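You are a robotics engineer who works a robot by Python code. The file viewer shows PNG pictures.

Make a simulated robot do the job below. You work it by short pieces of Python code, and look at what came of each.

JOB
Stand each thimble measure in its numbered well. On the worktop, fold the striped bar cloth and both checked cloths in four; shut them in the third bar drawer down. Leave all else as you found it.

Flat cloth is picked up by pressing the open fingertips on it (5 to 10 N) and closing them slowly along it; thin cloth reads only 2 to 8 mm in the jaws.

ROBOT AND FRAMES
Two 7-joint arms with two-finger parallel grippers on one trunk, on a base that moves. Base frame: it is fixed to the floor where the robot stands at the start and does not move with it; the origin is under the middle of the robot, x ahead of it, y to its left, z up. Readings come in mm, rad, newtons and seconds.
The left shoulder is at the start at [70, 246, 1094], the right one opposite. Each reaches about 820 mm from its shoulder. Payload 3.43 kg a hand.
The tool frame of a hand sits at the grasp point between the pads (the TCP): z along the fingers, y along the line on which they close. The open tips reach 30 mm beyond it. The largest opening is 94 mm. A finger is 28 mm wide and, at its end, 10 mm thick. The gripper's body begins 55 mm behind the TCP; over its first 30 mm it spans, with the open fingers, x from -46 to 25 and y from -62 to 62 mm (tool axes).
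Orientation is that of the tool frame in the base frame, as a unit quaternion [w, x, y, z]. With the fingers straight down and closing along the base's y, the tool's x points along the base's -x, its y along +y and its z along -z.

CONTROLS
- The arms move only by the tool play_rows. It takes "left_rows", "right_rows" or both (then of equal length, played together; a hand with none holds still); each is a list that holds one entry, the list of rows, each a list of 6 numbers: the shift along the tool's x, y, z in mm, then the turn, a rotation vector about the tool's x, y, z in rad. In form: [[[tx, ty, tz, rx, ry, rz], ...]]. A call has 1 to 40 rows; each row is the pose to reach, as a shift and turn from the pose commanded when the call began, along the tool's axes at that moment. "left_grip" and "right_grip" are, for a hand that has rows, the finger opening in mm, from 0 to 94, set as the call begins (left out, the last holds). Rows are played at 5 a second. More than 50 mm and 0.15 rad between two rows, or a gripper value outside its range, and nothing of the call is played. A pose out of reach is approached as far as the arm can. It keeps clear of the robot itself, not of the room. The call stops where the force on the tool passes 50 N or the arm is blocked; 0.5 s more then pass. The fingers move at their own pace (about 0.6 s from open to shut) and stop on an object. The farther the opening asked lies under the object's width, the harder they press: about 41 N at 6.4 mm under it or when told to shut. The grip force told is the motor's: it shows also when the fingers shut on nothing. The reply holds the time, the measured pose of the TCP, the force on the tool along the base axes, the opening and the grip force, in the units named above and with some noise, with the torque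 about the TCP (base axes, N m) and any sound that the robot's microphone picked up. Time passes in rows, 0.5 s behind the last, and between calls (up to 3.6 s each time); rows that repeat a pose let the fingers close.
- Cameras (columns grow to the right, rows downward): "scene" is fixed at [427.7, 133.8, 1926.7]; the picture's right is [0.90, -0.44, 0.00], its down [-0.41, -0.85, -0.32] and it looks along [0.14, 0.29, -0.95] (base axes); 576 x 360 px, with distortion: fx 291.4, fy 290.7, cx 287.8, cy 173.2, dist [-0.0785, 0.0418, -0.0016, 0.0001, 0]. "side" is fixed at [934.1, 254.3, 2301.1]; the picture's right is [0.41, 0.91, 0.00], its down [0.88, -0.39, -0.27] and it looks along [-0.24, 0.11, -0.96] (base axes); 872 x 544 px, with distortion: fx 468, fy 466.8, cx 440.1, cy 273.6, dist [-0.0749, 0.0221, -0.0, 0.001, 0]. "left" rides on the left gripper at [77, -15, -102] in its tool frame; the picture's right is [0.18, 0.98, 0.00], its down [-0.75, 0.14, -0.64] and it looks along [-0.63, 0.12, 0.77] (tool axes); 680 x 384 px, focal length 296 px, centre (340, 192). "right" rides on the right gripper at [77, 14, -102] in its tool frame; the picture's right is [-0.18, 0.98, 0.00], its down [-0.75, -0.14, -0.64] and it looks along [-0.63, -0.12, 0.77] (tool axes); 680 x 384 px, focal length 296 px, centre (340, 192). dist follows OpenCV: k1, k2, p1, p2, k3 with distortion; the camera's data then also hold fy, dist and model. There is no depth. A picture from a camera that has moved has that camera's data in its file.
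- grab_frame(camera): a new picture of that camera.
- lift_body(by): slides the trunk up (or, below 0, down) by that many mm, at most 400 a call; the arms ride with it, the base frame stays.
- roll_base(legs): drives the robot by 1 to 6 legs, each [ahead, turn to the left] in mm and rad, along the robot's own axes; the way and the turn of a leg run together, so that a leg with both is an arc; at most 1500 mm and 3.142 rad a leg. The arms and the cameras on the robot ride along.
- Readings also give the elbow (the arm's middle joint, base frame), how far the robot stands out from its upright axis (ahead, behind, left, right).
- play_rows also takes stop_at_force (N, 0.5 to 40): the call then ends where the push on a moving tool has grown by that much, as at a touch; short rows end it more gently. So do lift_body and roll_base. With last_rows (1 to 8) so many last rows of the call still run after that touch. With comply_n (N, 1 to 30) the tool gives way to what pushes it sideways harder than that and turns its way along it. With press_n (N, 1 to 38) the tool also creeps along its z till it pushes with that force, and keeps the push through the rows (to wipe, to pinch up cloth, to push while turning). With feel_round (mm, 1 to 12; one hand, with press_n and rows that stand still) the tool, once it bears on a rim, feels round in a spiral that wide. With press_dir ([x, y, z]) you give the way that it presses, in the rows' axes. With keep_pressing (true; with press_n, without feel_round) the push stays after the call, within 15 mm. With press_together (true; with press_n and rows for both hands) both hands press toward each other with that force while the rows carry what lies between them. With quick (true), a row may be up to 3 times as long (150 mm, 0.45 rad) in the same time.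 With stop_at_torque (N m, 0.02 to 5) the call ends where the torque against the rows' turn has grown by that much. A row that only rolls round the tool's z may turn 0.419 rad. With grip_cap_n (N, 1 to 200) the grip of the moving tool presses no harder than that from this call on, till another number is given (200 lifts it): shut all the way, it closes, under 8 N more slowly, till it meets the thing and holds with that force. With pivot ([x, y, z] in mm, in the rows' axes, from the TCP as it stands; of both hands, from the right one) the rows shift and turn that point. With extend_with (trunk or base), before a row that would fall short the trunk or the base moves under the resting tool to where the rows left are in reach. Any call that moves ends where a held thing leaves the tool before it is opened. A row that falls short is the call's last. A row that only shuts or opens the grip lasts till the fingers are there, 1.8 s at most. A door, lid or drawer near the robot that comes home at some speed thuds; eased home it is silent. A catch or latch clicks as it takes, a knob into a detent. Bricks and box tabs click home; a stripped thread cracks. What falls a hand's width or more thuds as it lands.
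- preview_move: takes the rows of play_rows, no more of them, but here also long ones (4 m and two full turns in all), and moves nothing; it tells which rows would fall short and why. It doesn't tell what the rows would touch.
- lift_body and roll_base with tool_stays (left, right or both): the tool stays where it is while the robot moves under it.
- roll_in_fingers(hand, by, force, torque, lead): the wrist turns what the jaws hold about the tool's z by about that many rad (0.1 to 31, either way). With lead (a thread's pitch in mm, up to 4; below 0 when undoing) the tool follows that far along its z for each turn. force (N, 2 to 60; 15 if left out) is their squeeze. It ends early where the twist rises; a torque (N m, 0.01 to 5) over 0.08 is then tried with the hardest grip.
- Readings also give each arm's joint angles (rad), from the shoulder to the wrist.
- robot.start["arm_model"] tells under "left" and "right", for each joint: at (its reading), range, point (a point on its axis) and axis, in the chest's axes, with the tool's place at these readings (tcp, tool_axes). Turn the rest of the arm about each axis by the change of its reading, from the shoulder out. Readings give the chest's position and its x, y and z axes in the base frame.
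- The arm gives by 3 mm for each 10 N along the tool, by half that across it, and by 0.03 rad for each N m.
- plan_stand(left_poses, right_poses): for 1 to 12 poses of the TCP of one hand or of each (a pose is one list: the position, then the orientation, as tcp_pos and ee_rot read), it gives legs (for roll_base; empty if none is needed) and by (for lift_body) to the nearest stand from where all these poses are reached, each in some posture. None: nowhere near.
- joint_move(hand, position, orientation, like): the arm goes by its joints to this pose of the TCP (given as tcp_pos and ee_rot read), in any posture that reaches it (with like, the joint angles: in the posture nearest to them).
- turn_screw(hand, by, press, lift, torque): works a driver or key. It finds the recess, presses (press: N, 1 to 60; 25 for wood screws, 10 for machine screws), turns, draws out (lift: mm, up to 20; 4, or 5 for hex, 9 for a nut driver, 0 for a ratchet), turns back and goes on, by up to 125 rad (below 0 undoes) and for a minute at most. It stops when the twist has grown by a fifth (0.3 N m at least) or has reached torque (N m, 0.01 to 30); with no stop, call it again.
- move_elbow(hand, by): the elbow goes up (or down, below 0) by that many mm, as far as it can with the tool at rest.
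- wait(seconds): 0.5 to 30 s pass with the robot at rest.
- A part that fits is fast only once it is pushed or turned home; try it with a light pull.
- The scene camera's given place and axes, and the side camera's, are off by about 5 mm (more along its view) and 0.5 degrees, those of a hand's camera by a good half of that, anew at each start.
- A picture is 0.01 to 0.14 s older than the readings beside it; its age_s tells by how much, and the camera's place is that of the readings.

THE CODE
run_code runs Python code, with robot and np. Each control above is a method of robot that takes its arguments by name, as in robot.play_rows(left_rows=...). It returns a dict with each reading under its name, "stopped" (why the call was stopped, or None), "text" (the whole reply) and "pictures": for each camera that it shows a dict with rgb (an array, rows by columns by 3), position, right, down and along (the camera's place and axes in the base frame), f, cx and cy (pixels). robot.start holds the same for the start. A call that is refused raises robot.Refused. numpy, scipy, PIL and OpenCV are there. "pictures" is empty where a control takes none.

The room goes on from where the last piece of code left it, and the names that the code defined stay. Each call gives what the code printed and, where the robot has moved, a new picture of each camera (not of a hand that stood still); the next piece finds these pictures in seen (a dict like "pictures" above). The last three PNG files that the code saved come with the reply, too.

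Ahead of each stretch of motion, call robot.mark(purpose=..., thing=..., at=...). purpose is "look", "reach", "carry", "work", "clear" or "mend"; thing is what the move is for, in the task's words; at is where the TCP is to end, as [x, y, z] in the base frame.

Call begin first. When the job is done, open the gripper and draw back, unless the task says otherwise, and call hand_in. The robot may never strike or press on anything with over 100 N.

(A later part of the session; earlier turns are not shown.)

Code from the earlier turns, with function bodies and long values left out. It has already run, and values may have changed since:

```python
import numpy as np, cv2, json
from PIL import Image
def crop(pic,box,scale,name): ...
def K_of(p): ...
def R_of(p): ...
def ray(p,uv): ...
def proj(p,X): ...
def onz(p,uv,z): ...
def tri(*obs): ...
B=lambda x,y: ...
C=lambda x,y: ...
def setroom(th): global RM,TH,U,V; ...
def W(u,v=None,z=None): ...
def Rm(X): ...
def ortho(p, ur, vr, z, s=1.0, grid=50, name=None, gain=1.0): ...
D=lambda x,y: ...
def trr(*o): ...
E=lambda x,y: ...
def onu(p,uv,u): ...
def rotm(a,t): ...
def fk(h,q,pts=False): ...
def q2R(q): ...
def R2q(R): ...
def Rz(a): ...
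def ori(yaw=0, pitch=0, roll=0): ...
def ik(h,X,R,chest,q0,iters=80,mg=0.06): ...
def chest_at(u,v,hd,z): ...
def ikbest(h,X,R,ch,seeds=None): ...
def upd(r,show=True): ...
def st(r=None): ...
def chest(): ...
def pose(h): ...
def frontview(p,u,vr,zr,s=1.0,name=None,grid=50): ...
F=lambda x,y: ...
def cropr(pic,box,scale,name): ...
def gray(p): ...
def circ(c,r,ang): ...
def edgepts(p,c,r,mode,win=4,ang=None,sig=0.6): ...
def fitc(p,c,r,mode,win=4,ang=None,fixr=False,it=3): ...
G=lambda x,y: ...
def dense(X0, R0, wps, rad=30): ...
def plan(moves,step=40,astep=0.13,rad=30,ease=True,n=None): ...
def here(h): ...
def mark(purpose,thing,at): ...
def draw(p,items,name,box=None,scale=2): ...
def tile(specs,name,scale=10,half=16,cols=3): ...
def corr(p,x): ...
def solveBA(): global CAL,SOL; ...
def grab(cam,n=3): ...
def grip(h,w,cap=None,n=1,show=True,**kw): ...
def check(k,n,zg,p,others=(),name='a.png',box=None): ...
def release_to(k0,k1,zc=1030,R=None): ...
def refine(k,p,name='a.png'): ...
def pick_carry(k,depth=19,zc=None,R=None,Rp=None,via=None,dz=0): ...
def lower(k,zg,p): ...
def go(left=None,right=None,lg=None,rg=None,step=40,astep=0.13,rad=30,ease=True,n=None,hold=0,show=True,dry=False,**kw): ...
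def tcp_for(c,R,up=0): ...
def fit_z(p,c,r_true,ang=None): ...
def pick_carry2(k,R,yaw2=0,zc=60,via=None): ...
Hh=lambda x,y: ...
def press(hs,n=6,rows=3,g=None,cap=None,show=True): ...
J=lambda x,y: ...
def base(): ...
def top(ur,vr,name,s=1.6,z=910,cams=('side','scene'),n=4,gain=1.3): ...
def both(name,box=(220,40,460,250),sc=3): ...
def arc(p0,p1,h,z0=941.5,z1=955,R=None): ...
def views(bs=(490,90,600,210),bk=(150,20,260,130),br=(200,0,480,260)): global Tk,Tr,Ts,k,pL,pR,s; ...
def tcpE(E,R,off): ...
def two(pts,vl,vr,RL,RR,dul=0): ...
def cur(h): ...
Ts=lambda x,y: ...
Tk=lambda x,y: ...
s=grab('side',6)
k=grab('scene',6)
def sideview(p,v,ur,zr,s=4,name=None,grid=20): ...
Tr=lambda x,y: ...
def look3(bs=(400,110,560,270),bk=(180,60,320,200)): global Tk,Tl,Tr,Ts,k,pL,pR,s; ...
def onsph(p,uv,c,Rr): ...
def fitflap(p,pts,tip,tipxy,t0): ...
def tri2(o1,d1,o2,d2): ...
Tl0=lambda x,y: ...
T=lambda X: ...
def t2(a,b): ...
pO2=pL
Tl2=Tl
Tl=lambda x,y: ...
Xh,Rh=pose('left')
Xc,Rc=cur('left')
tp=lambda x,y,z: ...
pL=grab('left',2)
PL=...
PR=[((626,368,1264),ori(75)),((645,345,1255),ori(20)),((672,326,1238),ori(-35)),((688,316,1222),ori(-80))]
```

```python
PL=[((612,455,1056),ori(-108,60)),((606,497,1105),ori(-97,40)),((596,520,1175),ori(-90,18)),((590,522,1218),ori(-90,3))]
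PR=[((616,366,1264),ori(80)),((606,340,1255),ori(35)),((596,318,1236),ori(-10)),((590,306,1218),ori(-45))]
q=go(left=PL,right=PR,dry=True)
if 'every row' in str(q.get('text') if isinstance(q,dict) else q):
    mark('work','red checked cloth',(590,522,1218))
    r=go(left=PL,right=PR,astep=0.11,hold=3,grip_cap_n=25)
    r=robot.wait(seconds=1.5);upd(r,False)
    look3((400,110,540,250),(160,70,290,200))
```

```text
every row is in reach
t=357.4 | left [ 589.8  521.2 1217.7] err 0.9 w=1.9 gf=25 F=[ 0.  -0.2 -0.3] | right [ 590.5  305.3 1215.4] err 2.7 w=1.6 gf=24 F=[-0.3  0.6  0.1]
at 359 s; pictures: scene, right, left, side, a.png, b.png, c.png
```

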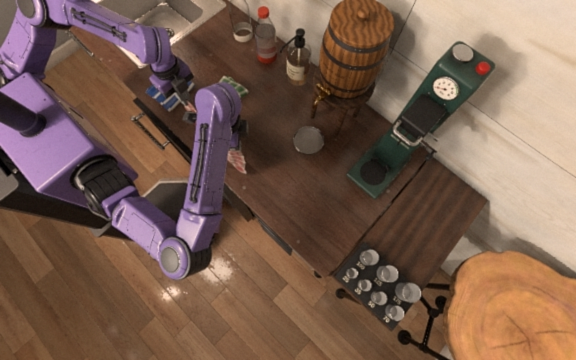

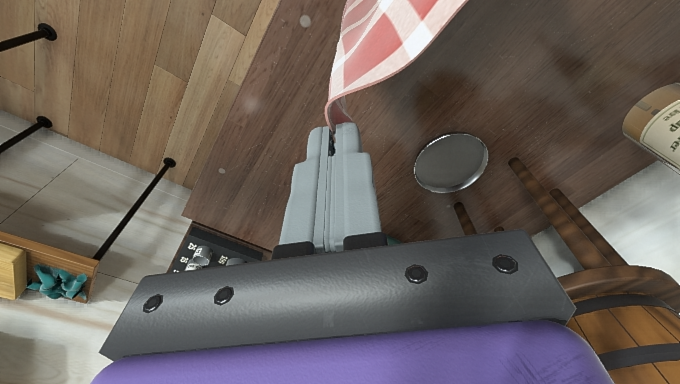

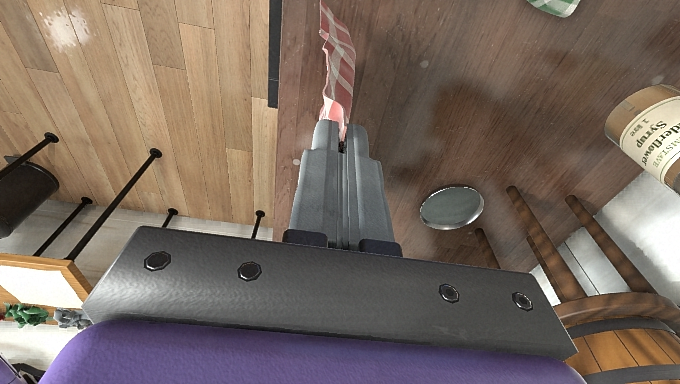

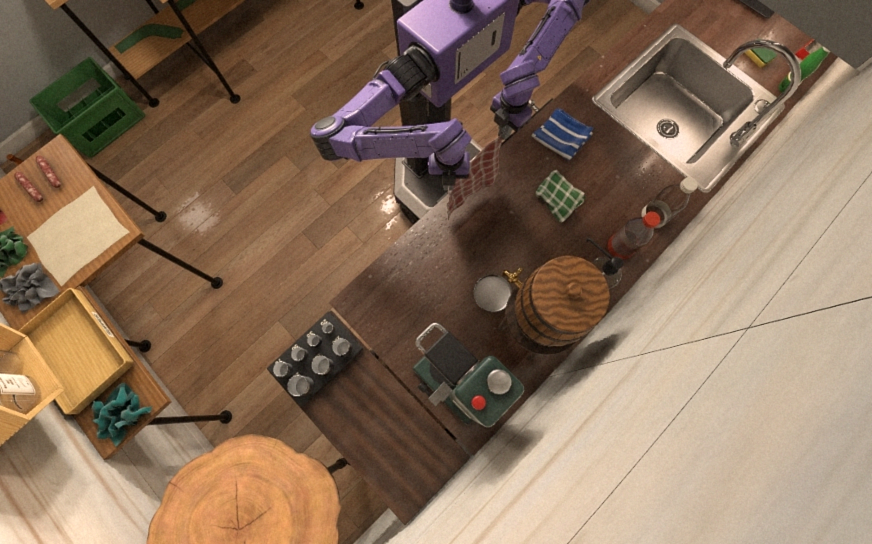

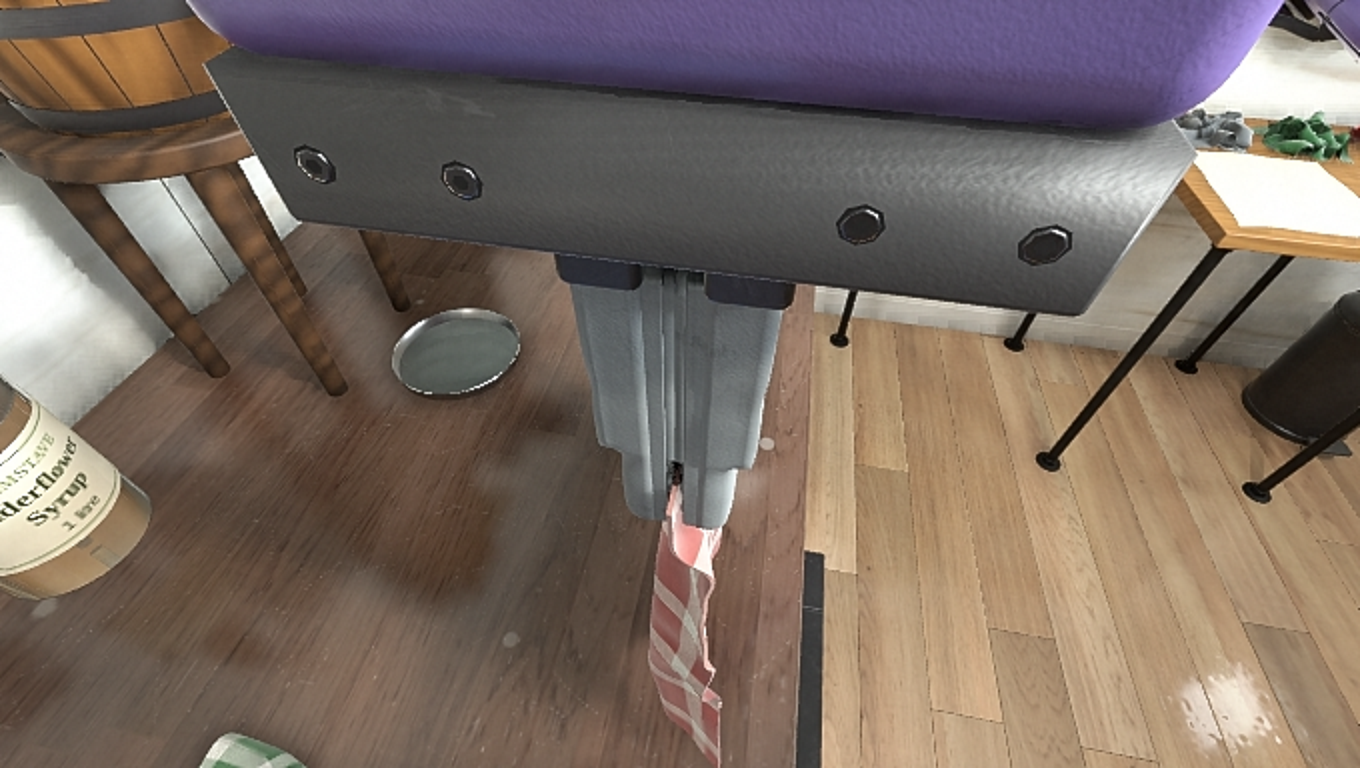

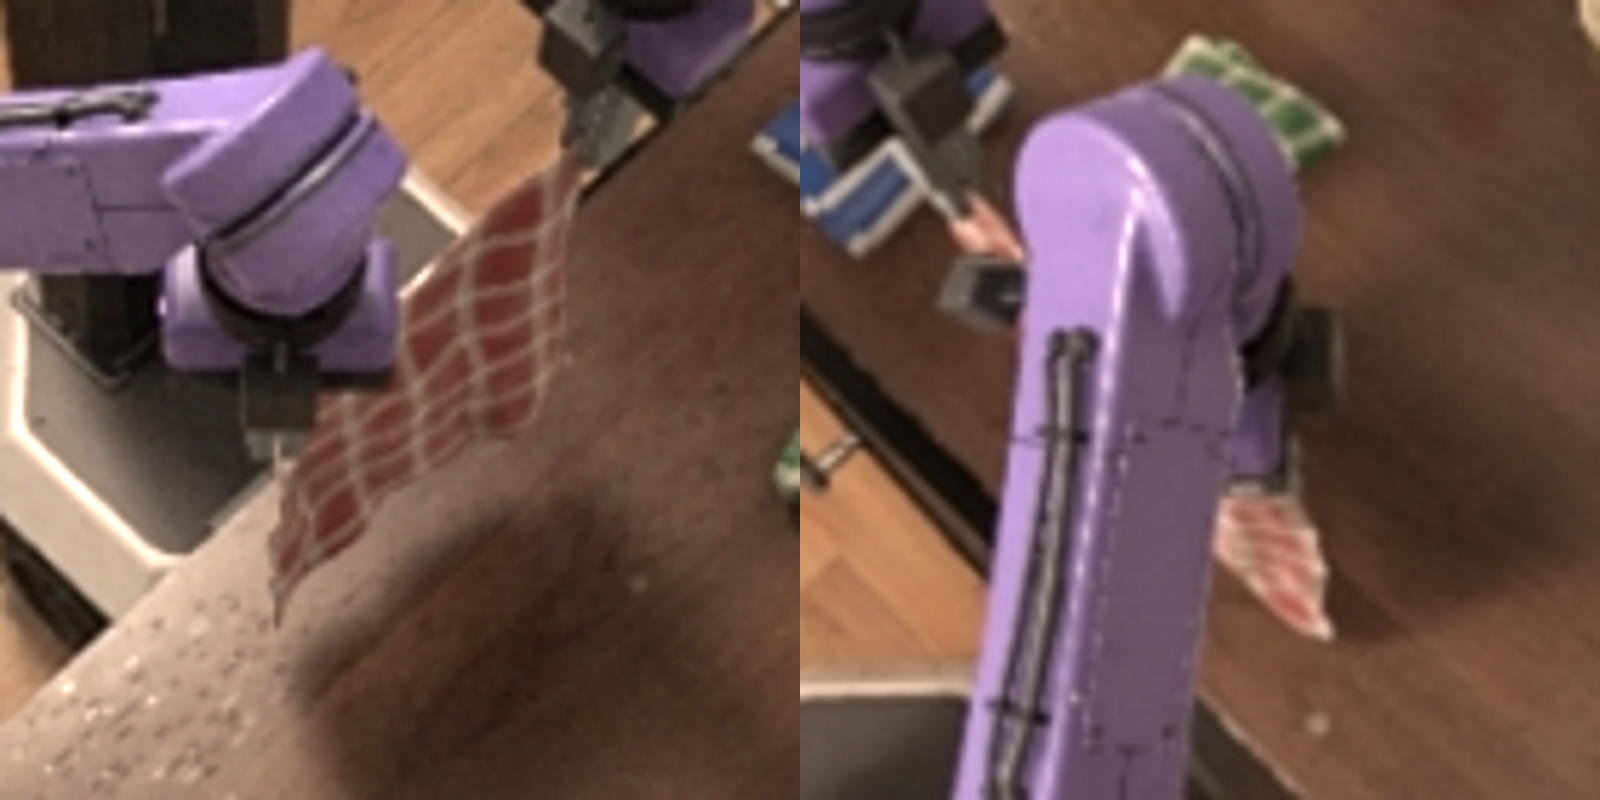

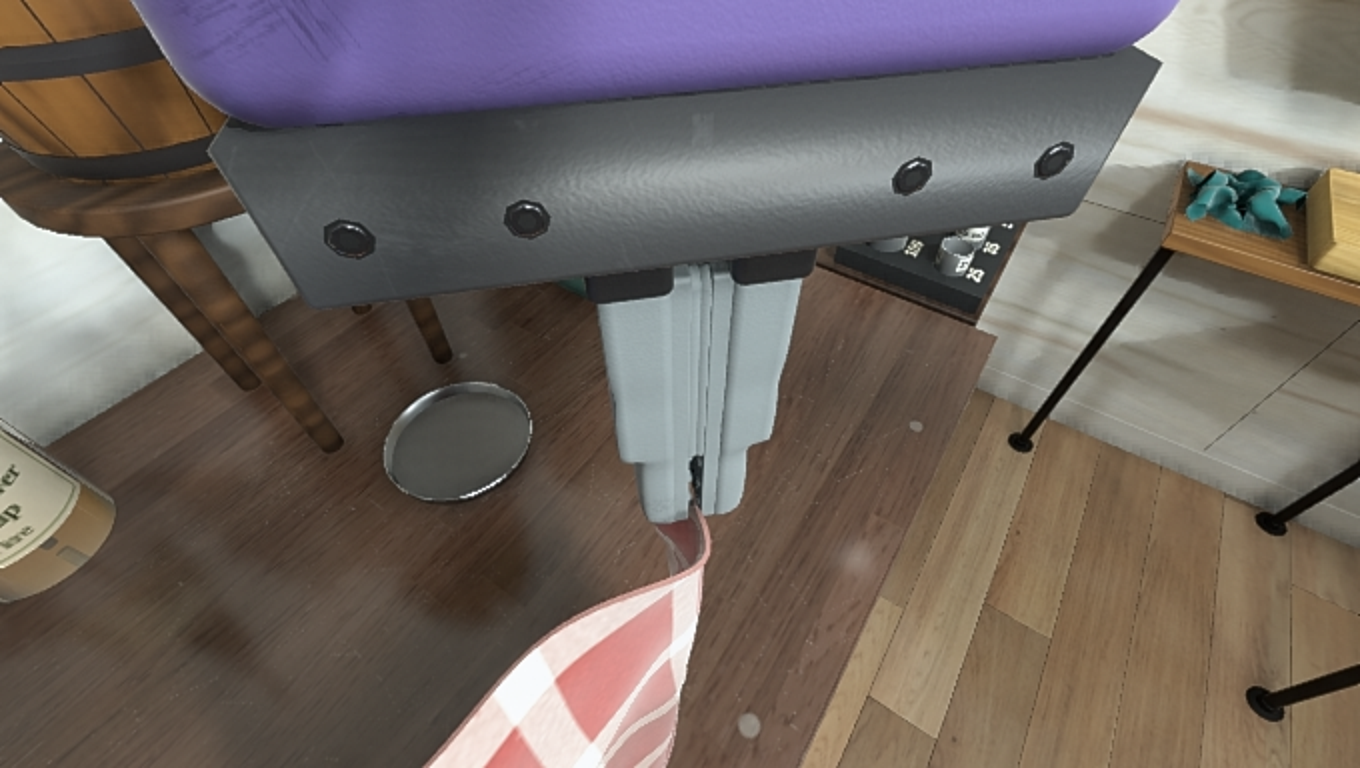

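```python
print('BR',trr((s,Ts(277,626)),(k,Tk(1330,640))))
print('BL',trr((s,Ts(530,432)),(pL,Tl(718,766))), trr((s,Ts(565,360)),(pL,Tl(718,766))))
frontview(s,590,(240,580),(900,1240),2.5,'d.png');
```

```text
BR (array([591. , 312.2, 936. ]), [0.0, 0.0])
BL (array([573.8, 523.7, 861.8]), [14.3, 14.3]) (array([576.5, 537.9, 937.2]), [14.1, 14.1])
at 359 s; pictures: d.png
```

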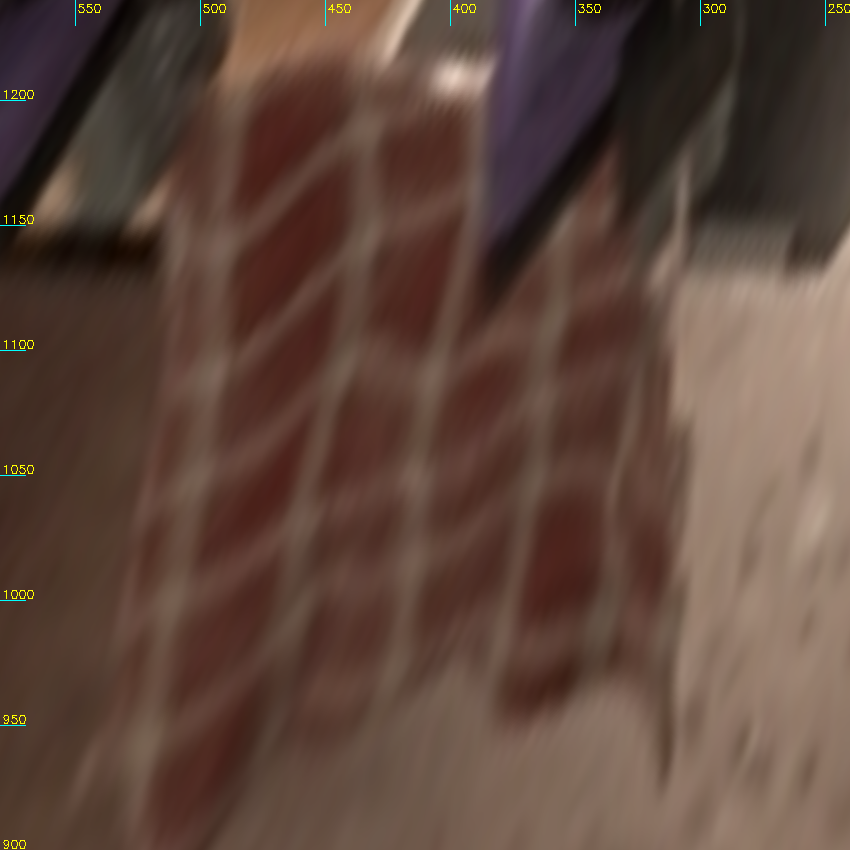

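```python
path=[(574,1206),(590,1182),(655,1118),(718,1062)]
PL=[((u,527,z),ori(-90,p)) for (u,z),p in zip(path,(3,3,5,8))]
PR=[((u,301,z+2),ori(-45)) for u,z in path]
q=go(left=PL,right=PR,dry=True)
if 'every row' in str(q.get('text') if isinstance(q,dict) else q):
    mark('work','red checked cloth',(718,527,1062))
    r=go(left=PL,right=PR,step=14,rad=12,hold=1)
    look3((420,140,560,280),(170,70,300,200))
    top((520,780),(230,620),'b.png',2.2,910)
```

```text
every row is in reach
t=362.8 | left [ 718.1  526.2 1061.7] err 0.9 w=1.9 gf=25 F=[-0.3 -2.3 -0.1] | right [ 718.4  300.3 1060.8] err 3.3 w=1.6 gf=26 F=[0.3 2.2 0.8]
at 363 s; pictures: scene, right, left, side, a.png, c.png, b.png
```

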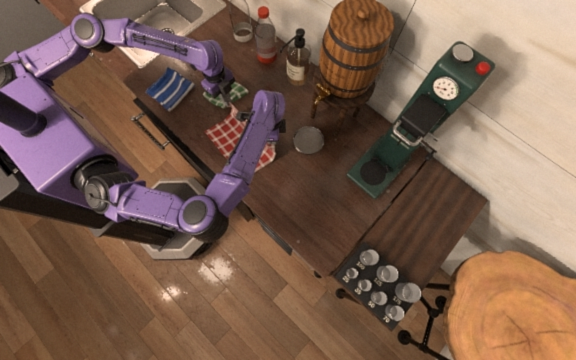

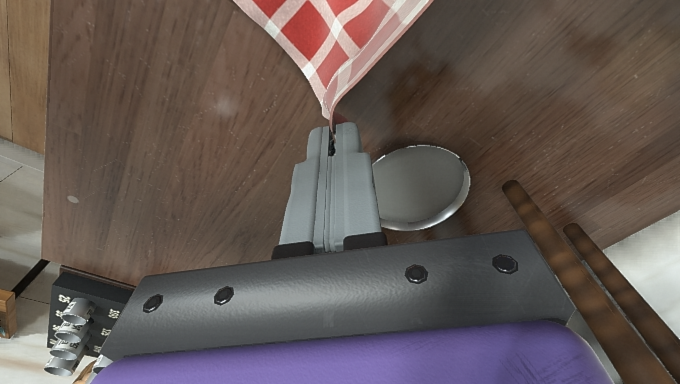

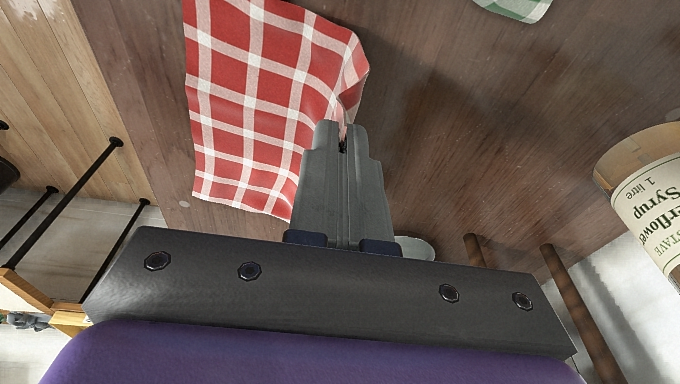

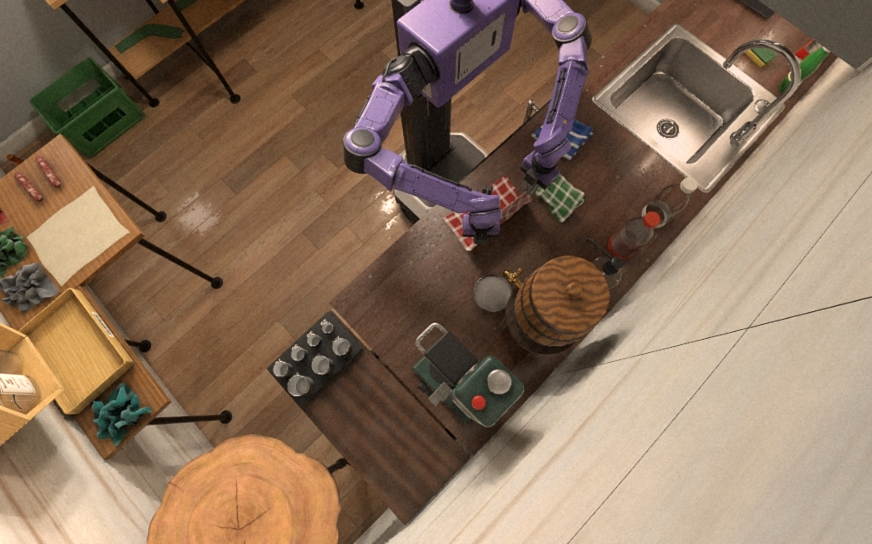

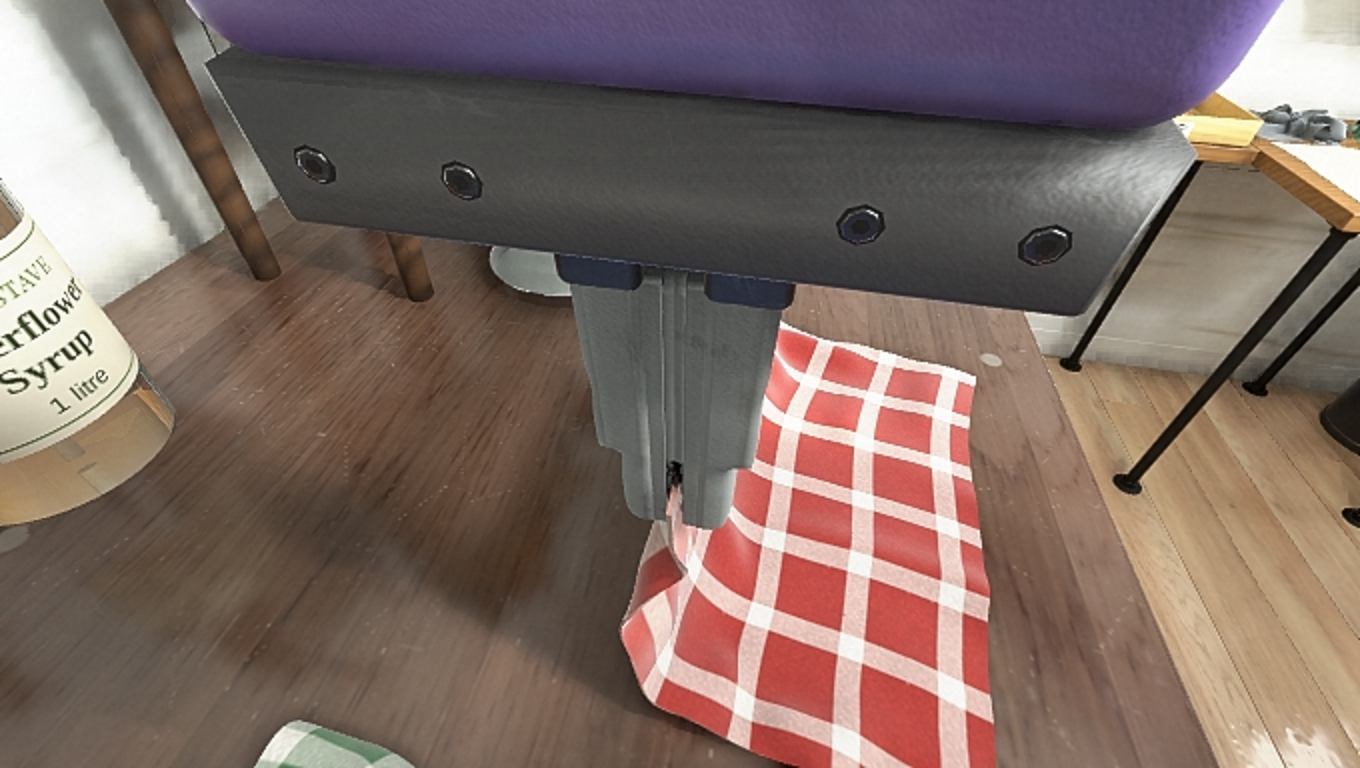

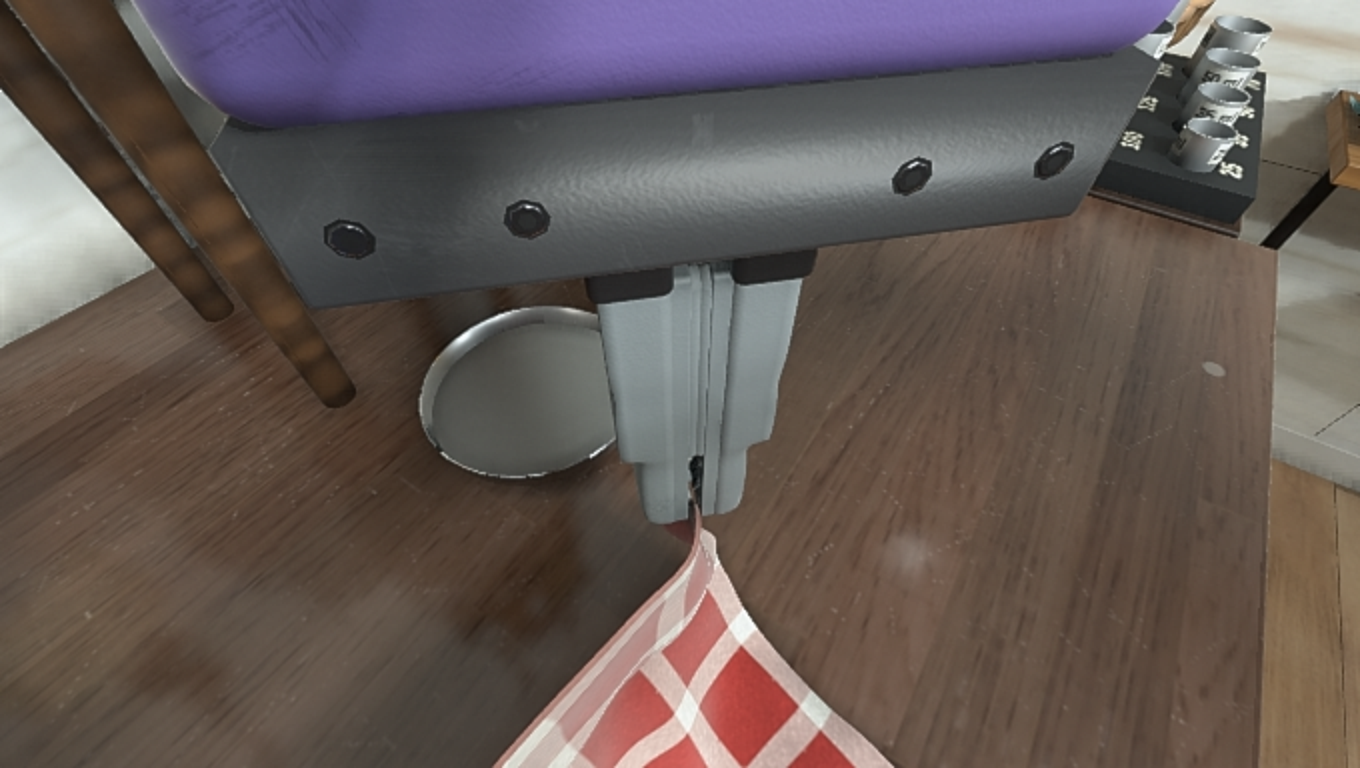

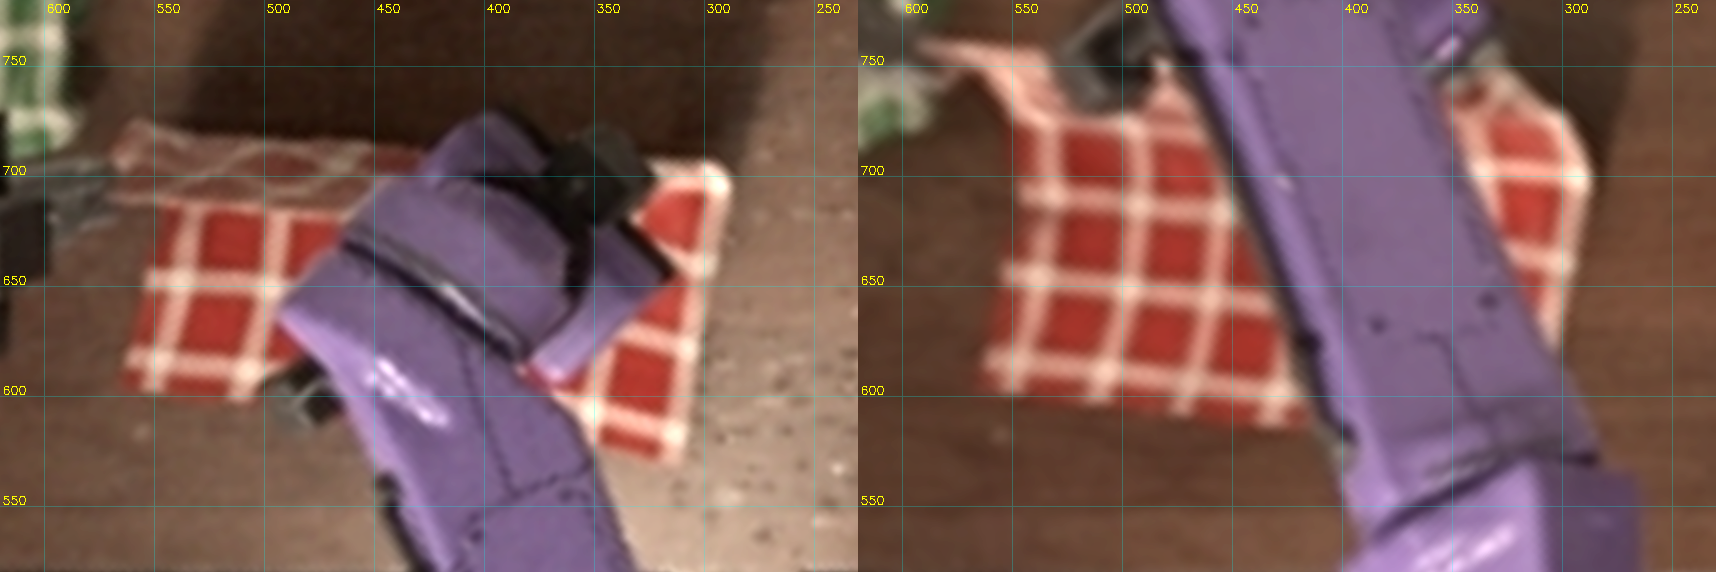

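```python
print(Rm(onz(pL,Tl(976,376),909)))
FL,FR=np.array([727,528.]),np.array([698,305.]);TL,TR=np.array([614,544.]),np.array([585,324.])
prof=[(0.15,1055),(0.48,1034),(0.82,994),(1.0,953)]
PL=[((*(FL+(TL-FL)*t),z),ori(-97,p)) for (t,z),p in zip(prof,(7,5,2,0))]
PR=[((*(FR+(TR-FR)*t),z+2),ori(-52)) for t,z in prof]
q=go(left=PL,right=PR,dry=True)
if 'every row' in str(q.get('text') if isinstance(q,dict) else q):
    mark('work','red checked cloth',(*TL,953))
    r=go(left=PL,right=PR,step=14,rad=20)
    look3((420,140,560,280),(170,70,300,200))
    top((520,780),(230,620),'b.png',2.2,910)
```

```text
[566.8 307.1 909. ]
every row is in reach
t=366.2 | left [614.2 543.8 952.8] err 0.4 w=1.9 gf=25 F=[-0.1 -2.5  0.1] | right [585.7 324.1 953.2] err 1.9 w=1.6 gf=25 F=[0.9 1.6 1.4]
at 366 s; pictures: scene, right, left, side, a.png, c.png, b.png
```

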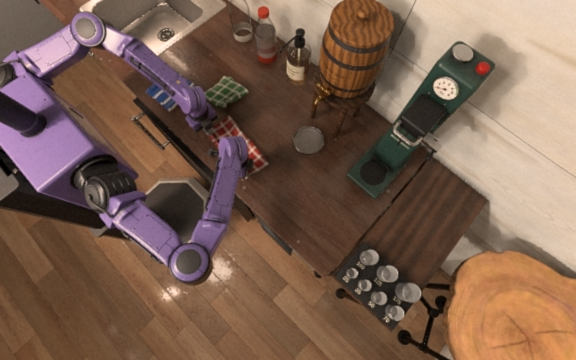

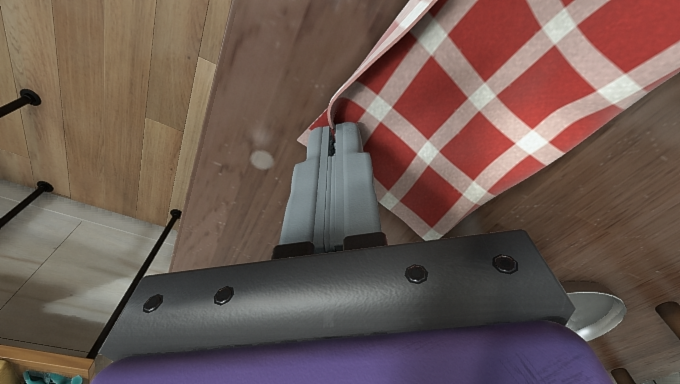

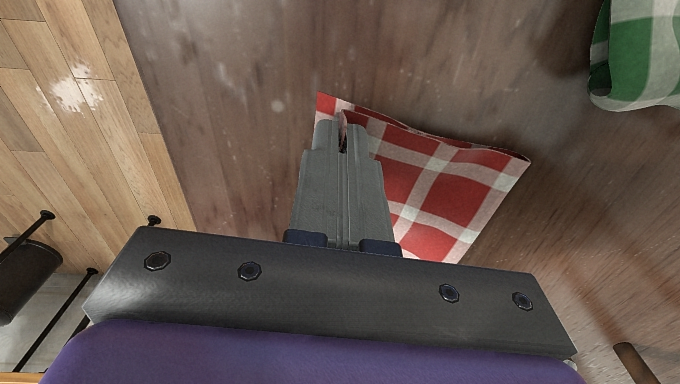

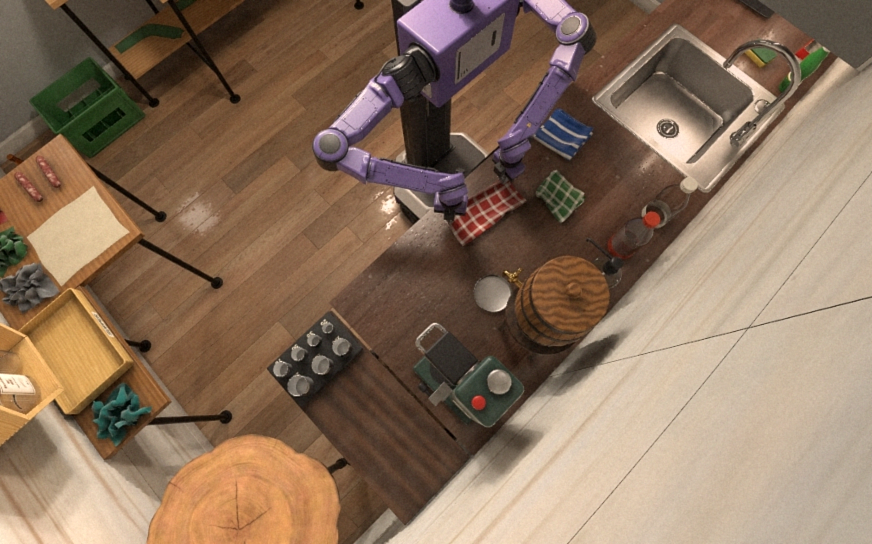

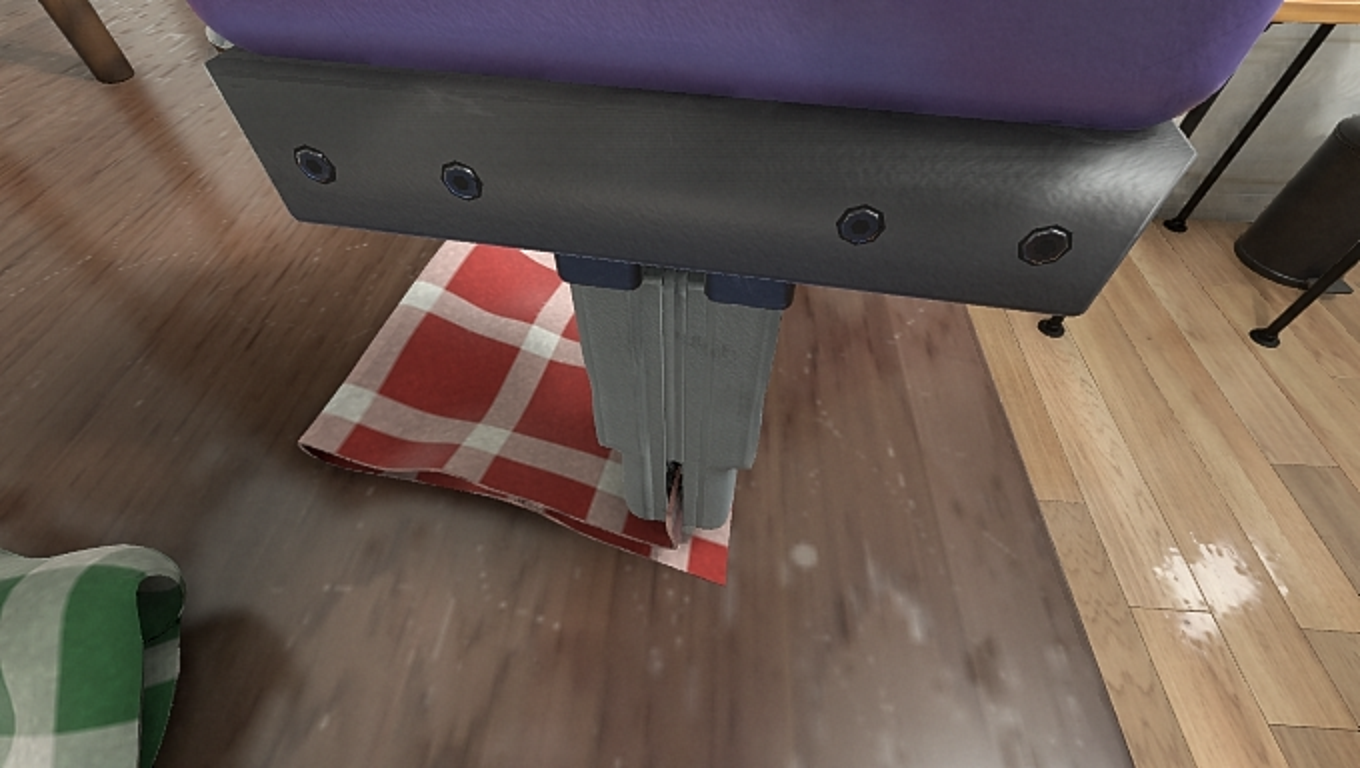

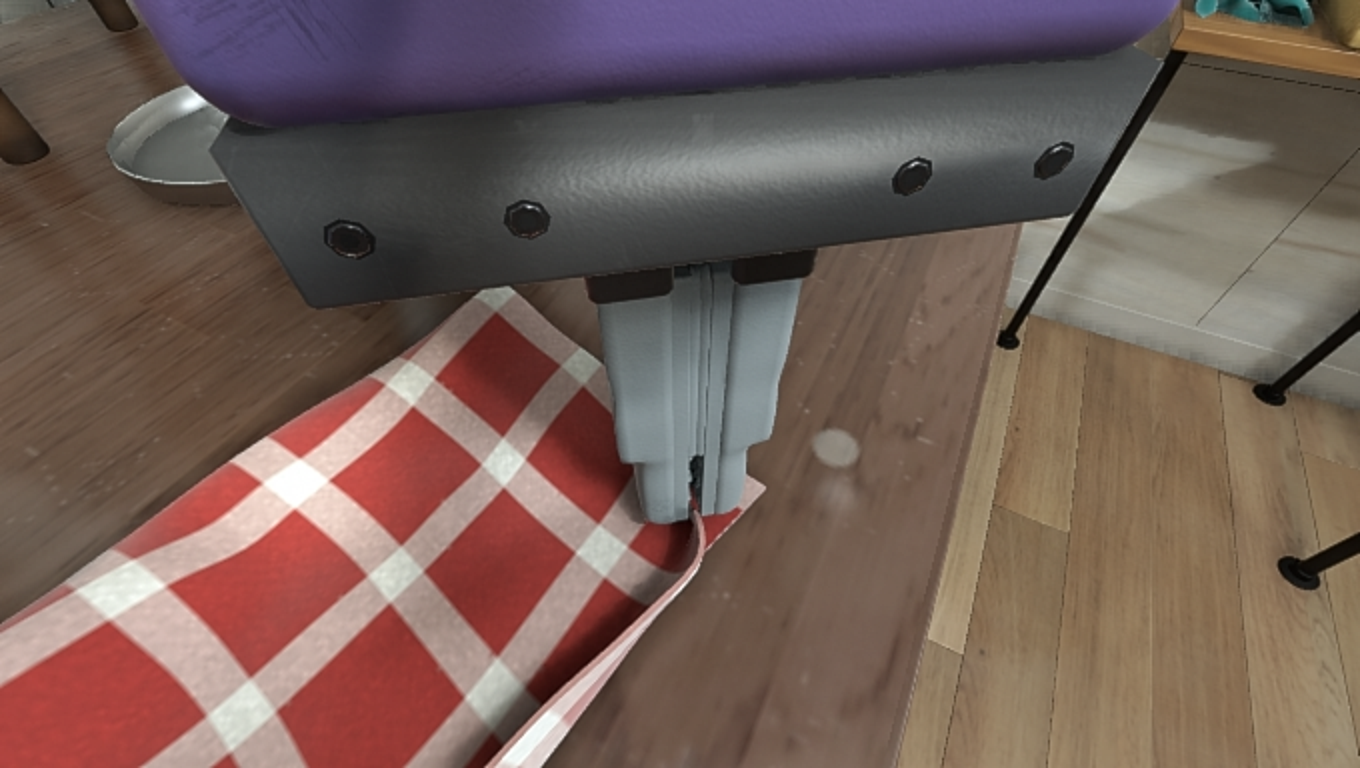

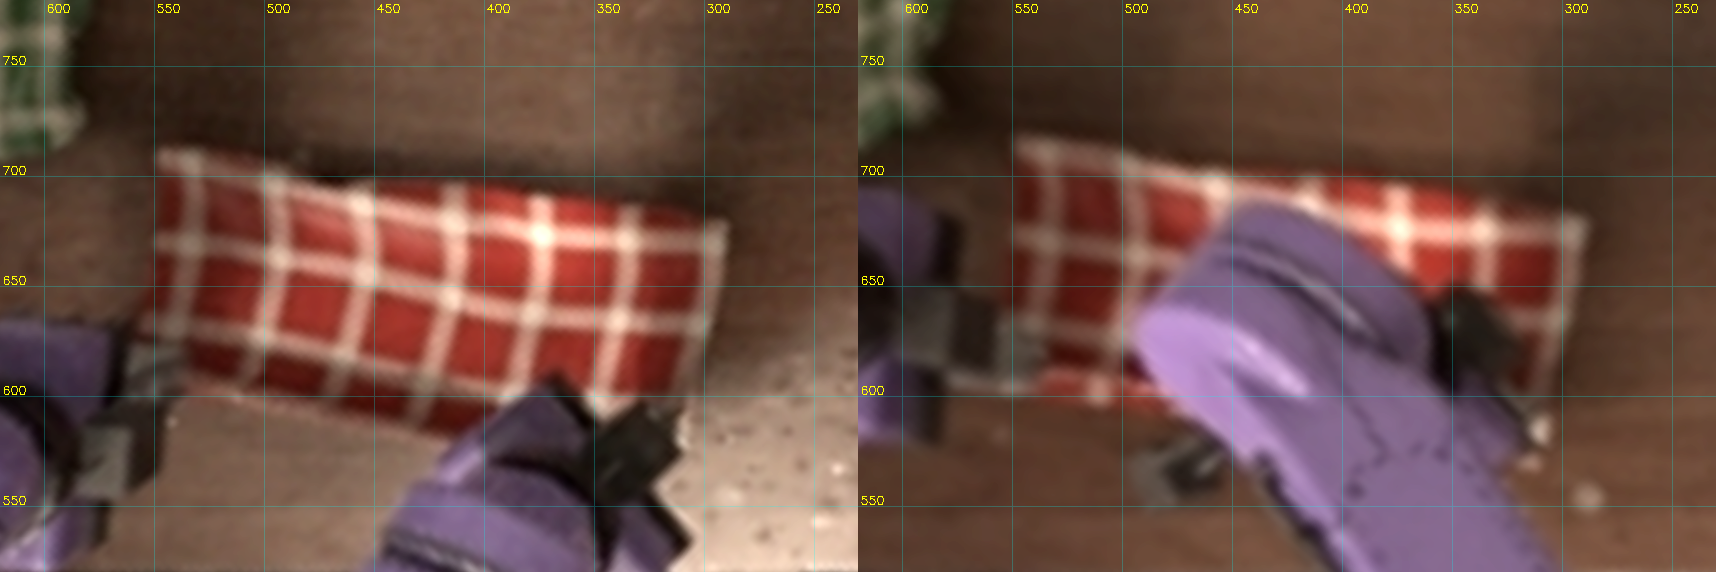

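```python
mark('clear','red checked cloth',(640,432,1030))
r=go(left=[((614,541,953),ori(-97))],right=[((586,327,955),ori(-52))],lg=46,rg=44,hold=2)
PL=[((614,541,990),ori(-97)),((600,700,1090),ori(-80)),((560,860,1130),ori(-60))]
PR=[((586,327,992),ori(-52)),((615,385,1030),ori(-30)),((640,430,1030),ori(-8))]
r=go(left=PL,right=PR,step=40)
top((520,780),(230,620),'b.png',2.2,910)
pR=grab('right',2);Image.fromarray(np.ascontiguousarray(pR['rgb'][::-1,::-1])).resize((1360,768),Image.BICUBIC).save('a.png')
ortho(pR,(540,740),(260,600),914,3.5,20,'d.png');
```

```text
t=366.9 | left [613.9 540.6 952.7] err 0.5 w=45.8 gf=0 F=[-0.1 -0.8 -0.3] | right [586.  326.5 952.7] err 2.4 w=44.5 gf=0 F=[0.7 0.3 0.6] 
t=369.7 | left [ 559.9  859.1 1130.7] err 1.1 w=45.8 gf=0 F=[-0.  -1.2 -0.1] | right [ 640.4  430.1 1027. ] err 3.0 w=44.5 gf=0 F=[ 0.2  0.9 -0.3]
at 370 s; pictures: scene, right, left, side, b.png, a.png, d.png
```

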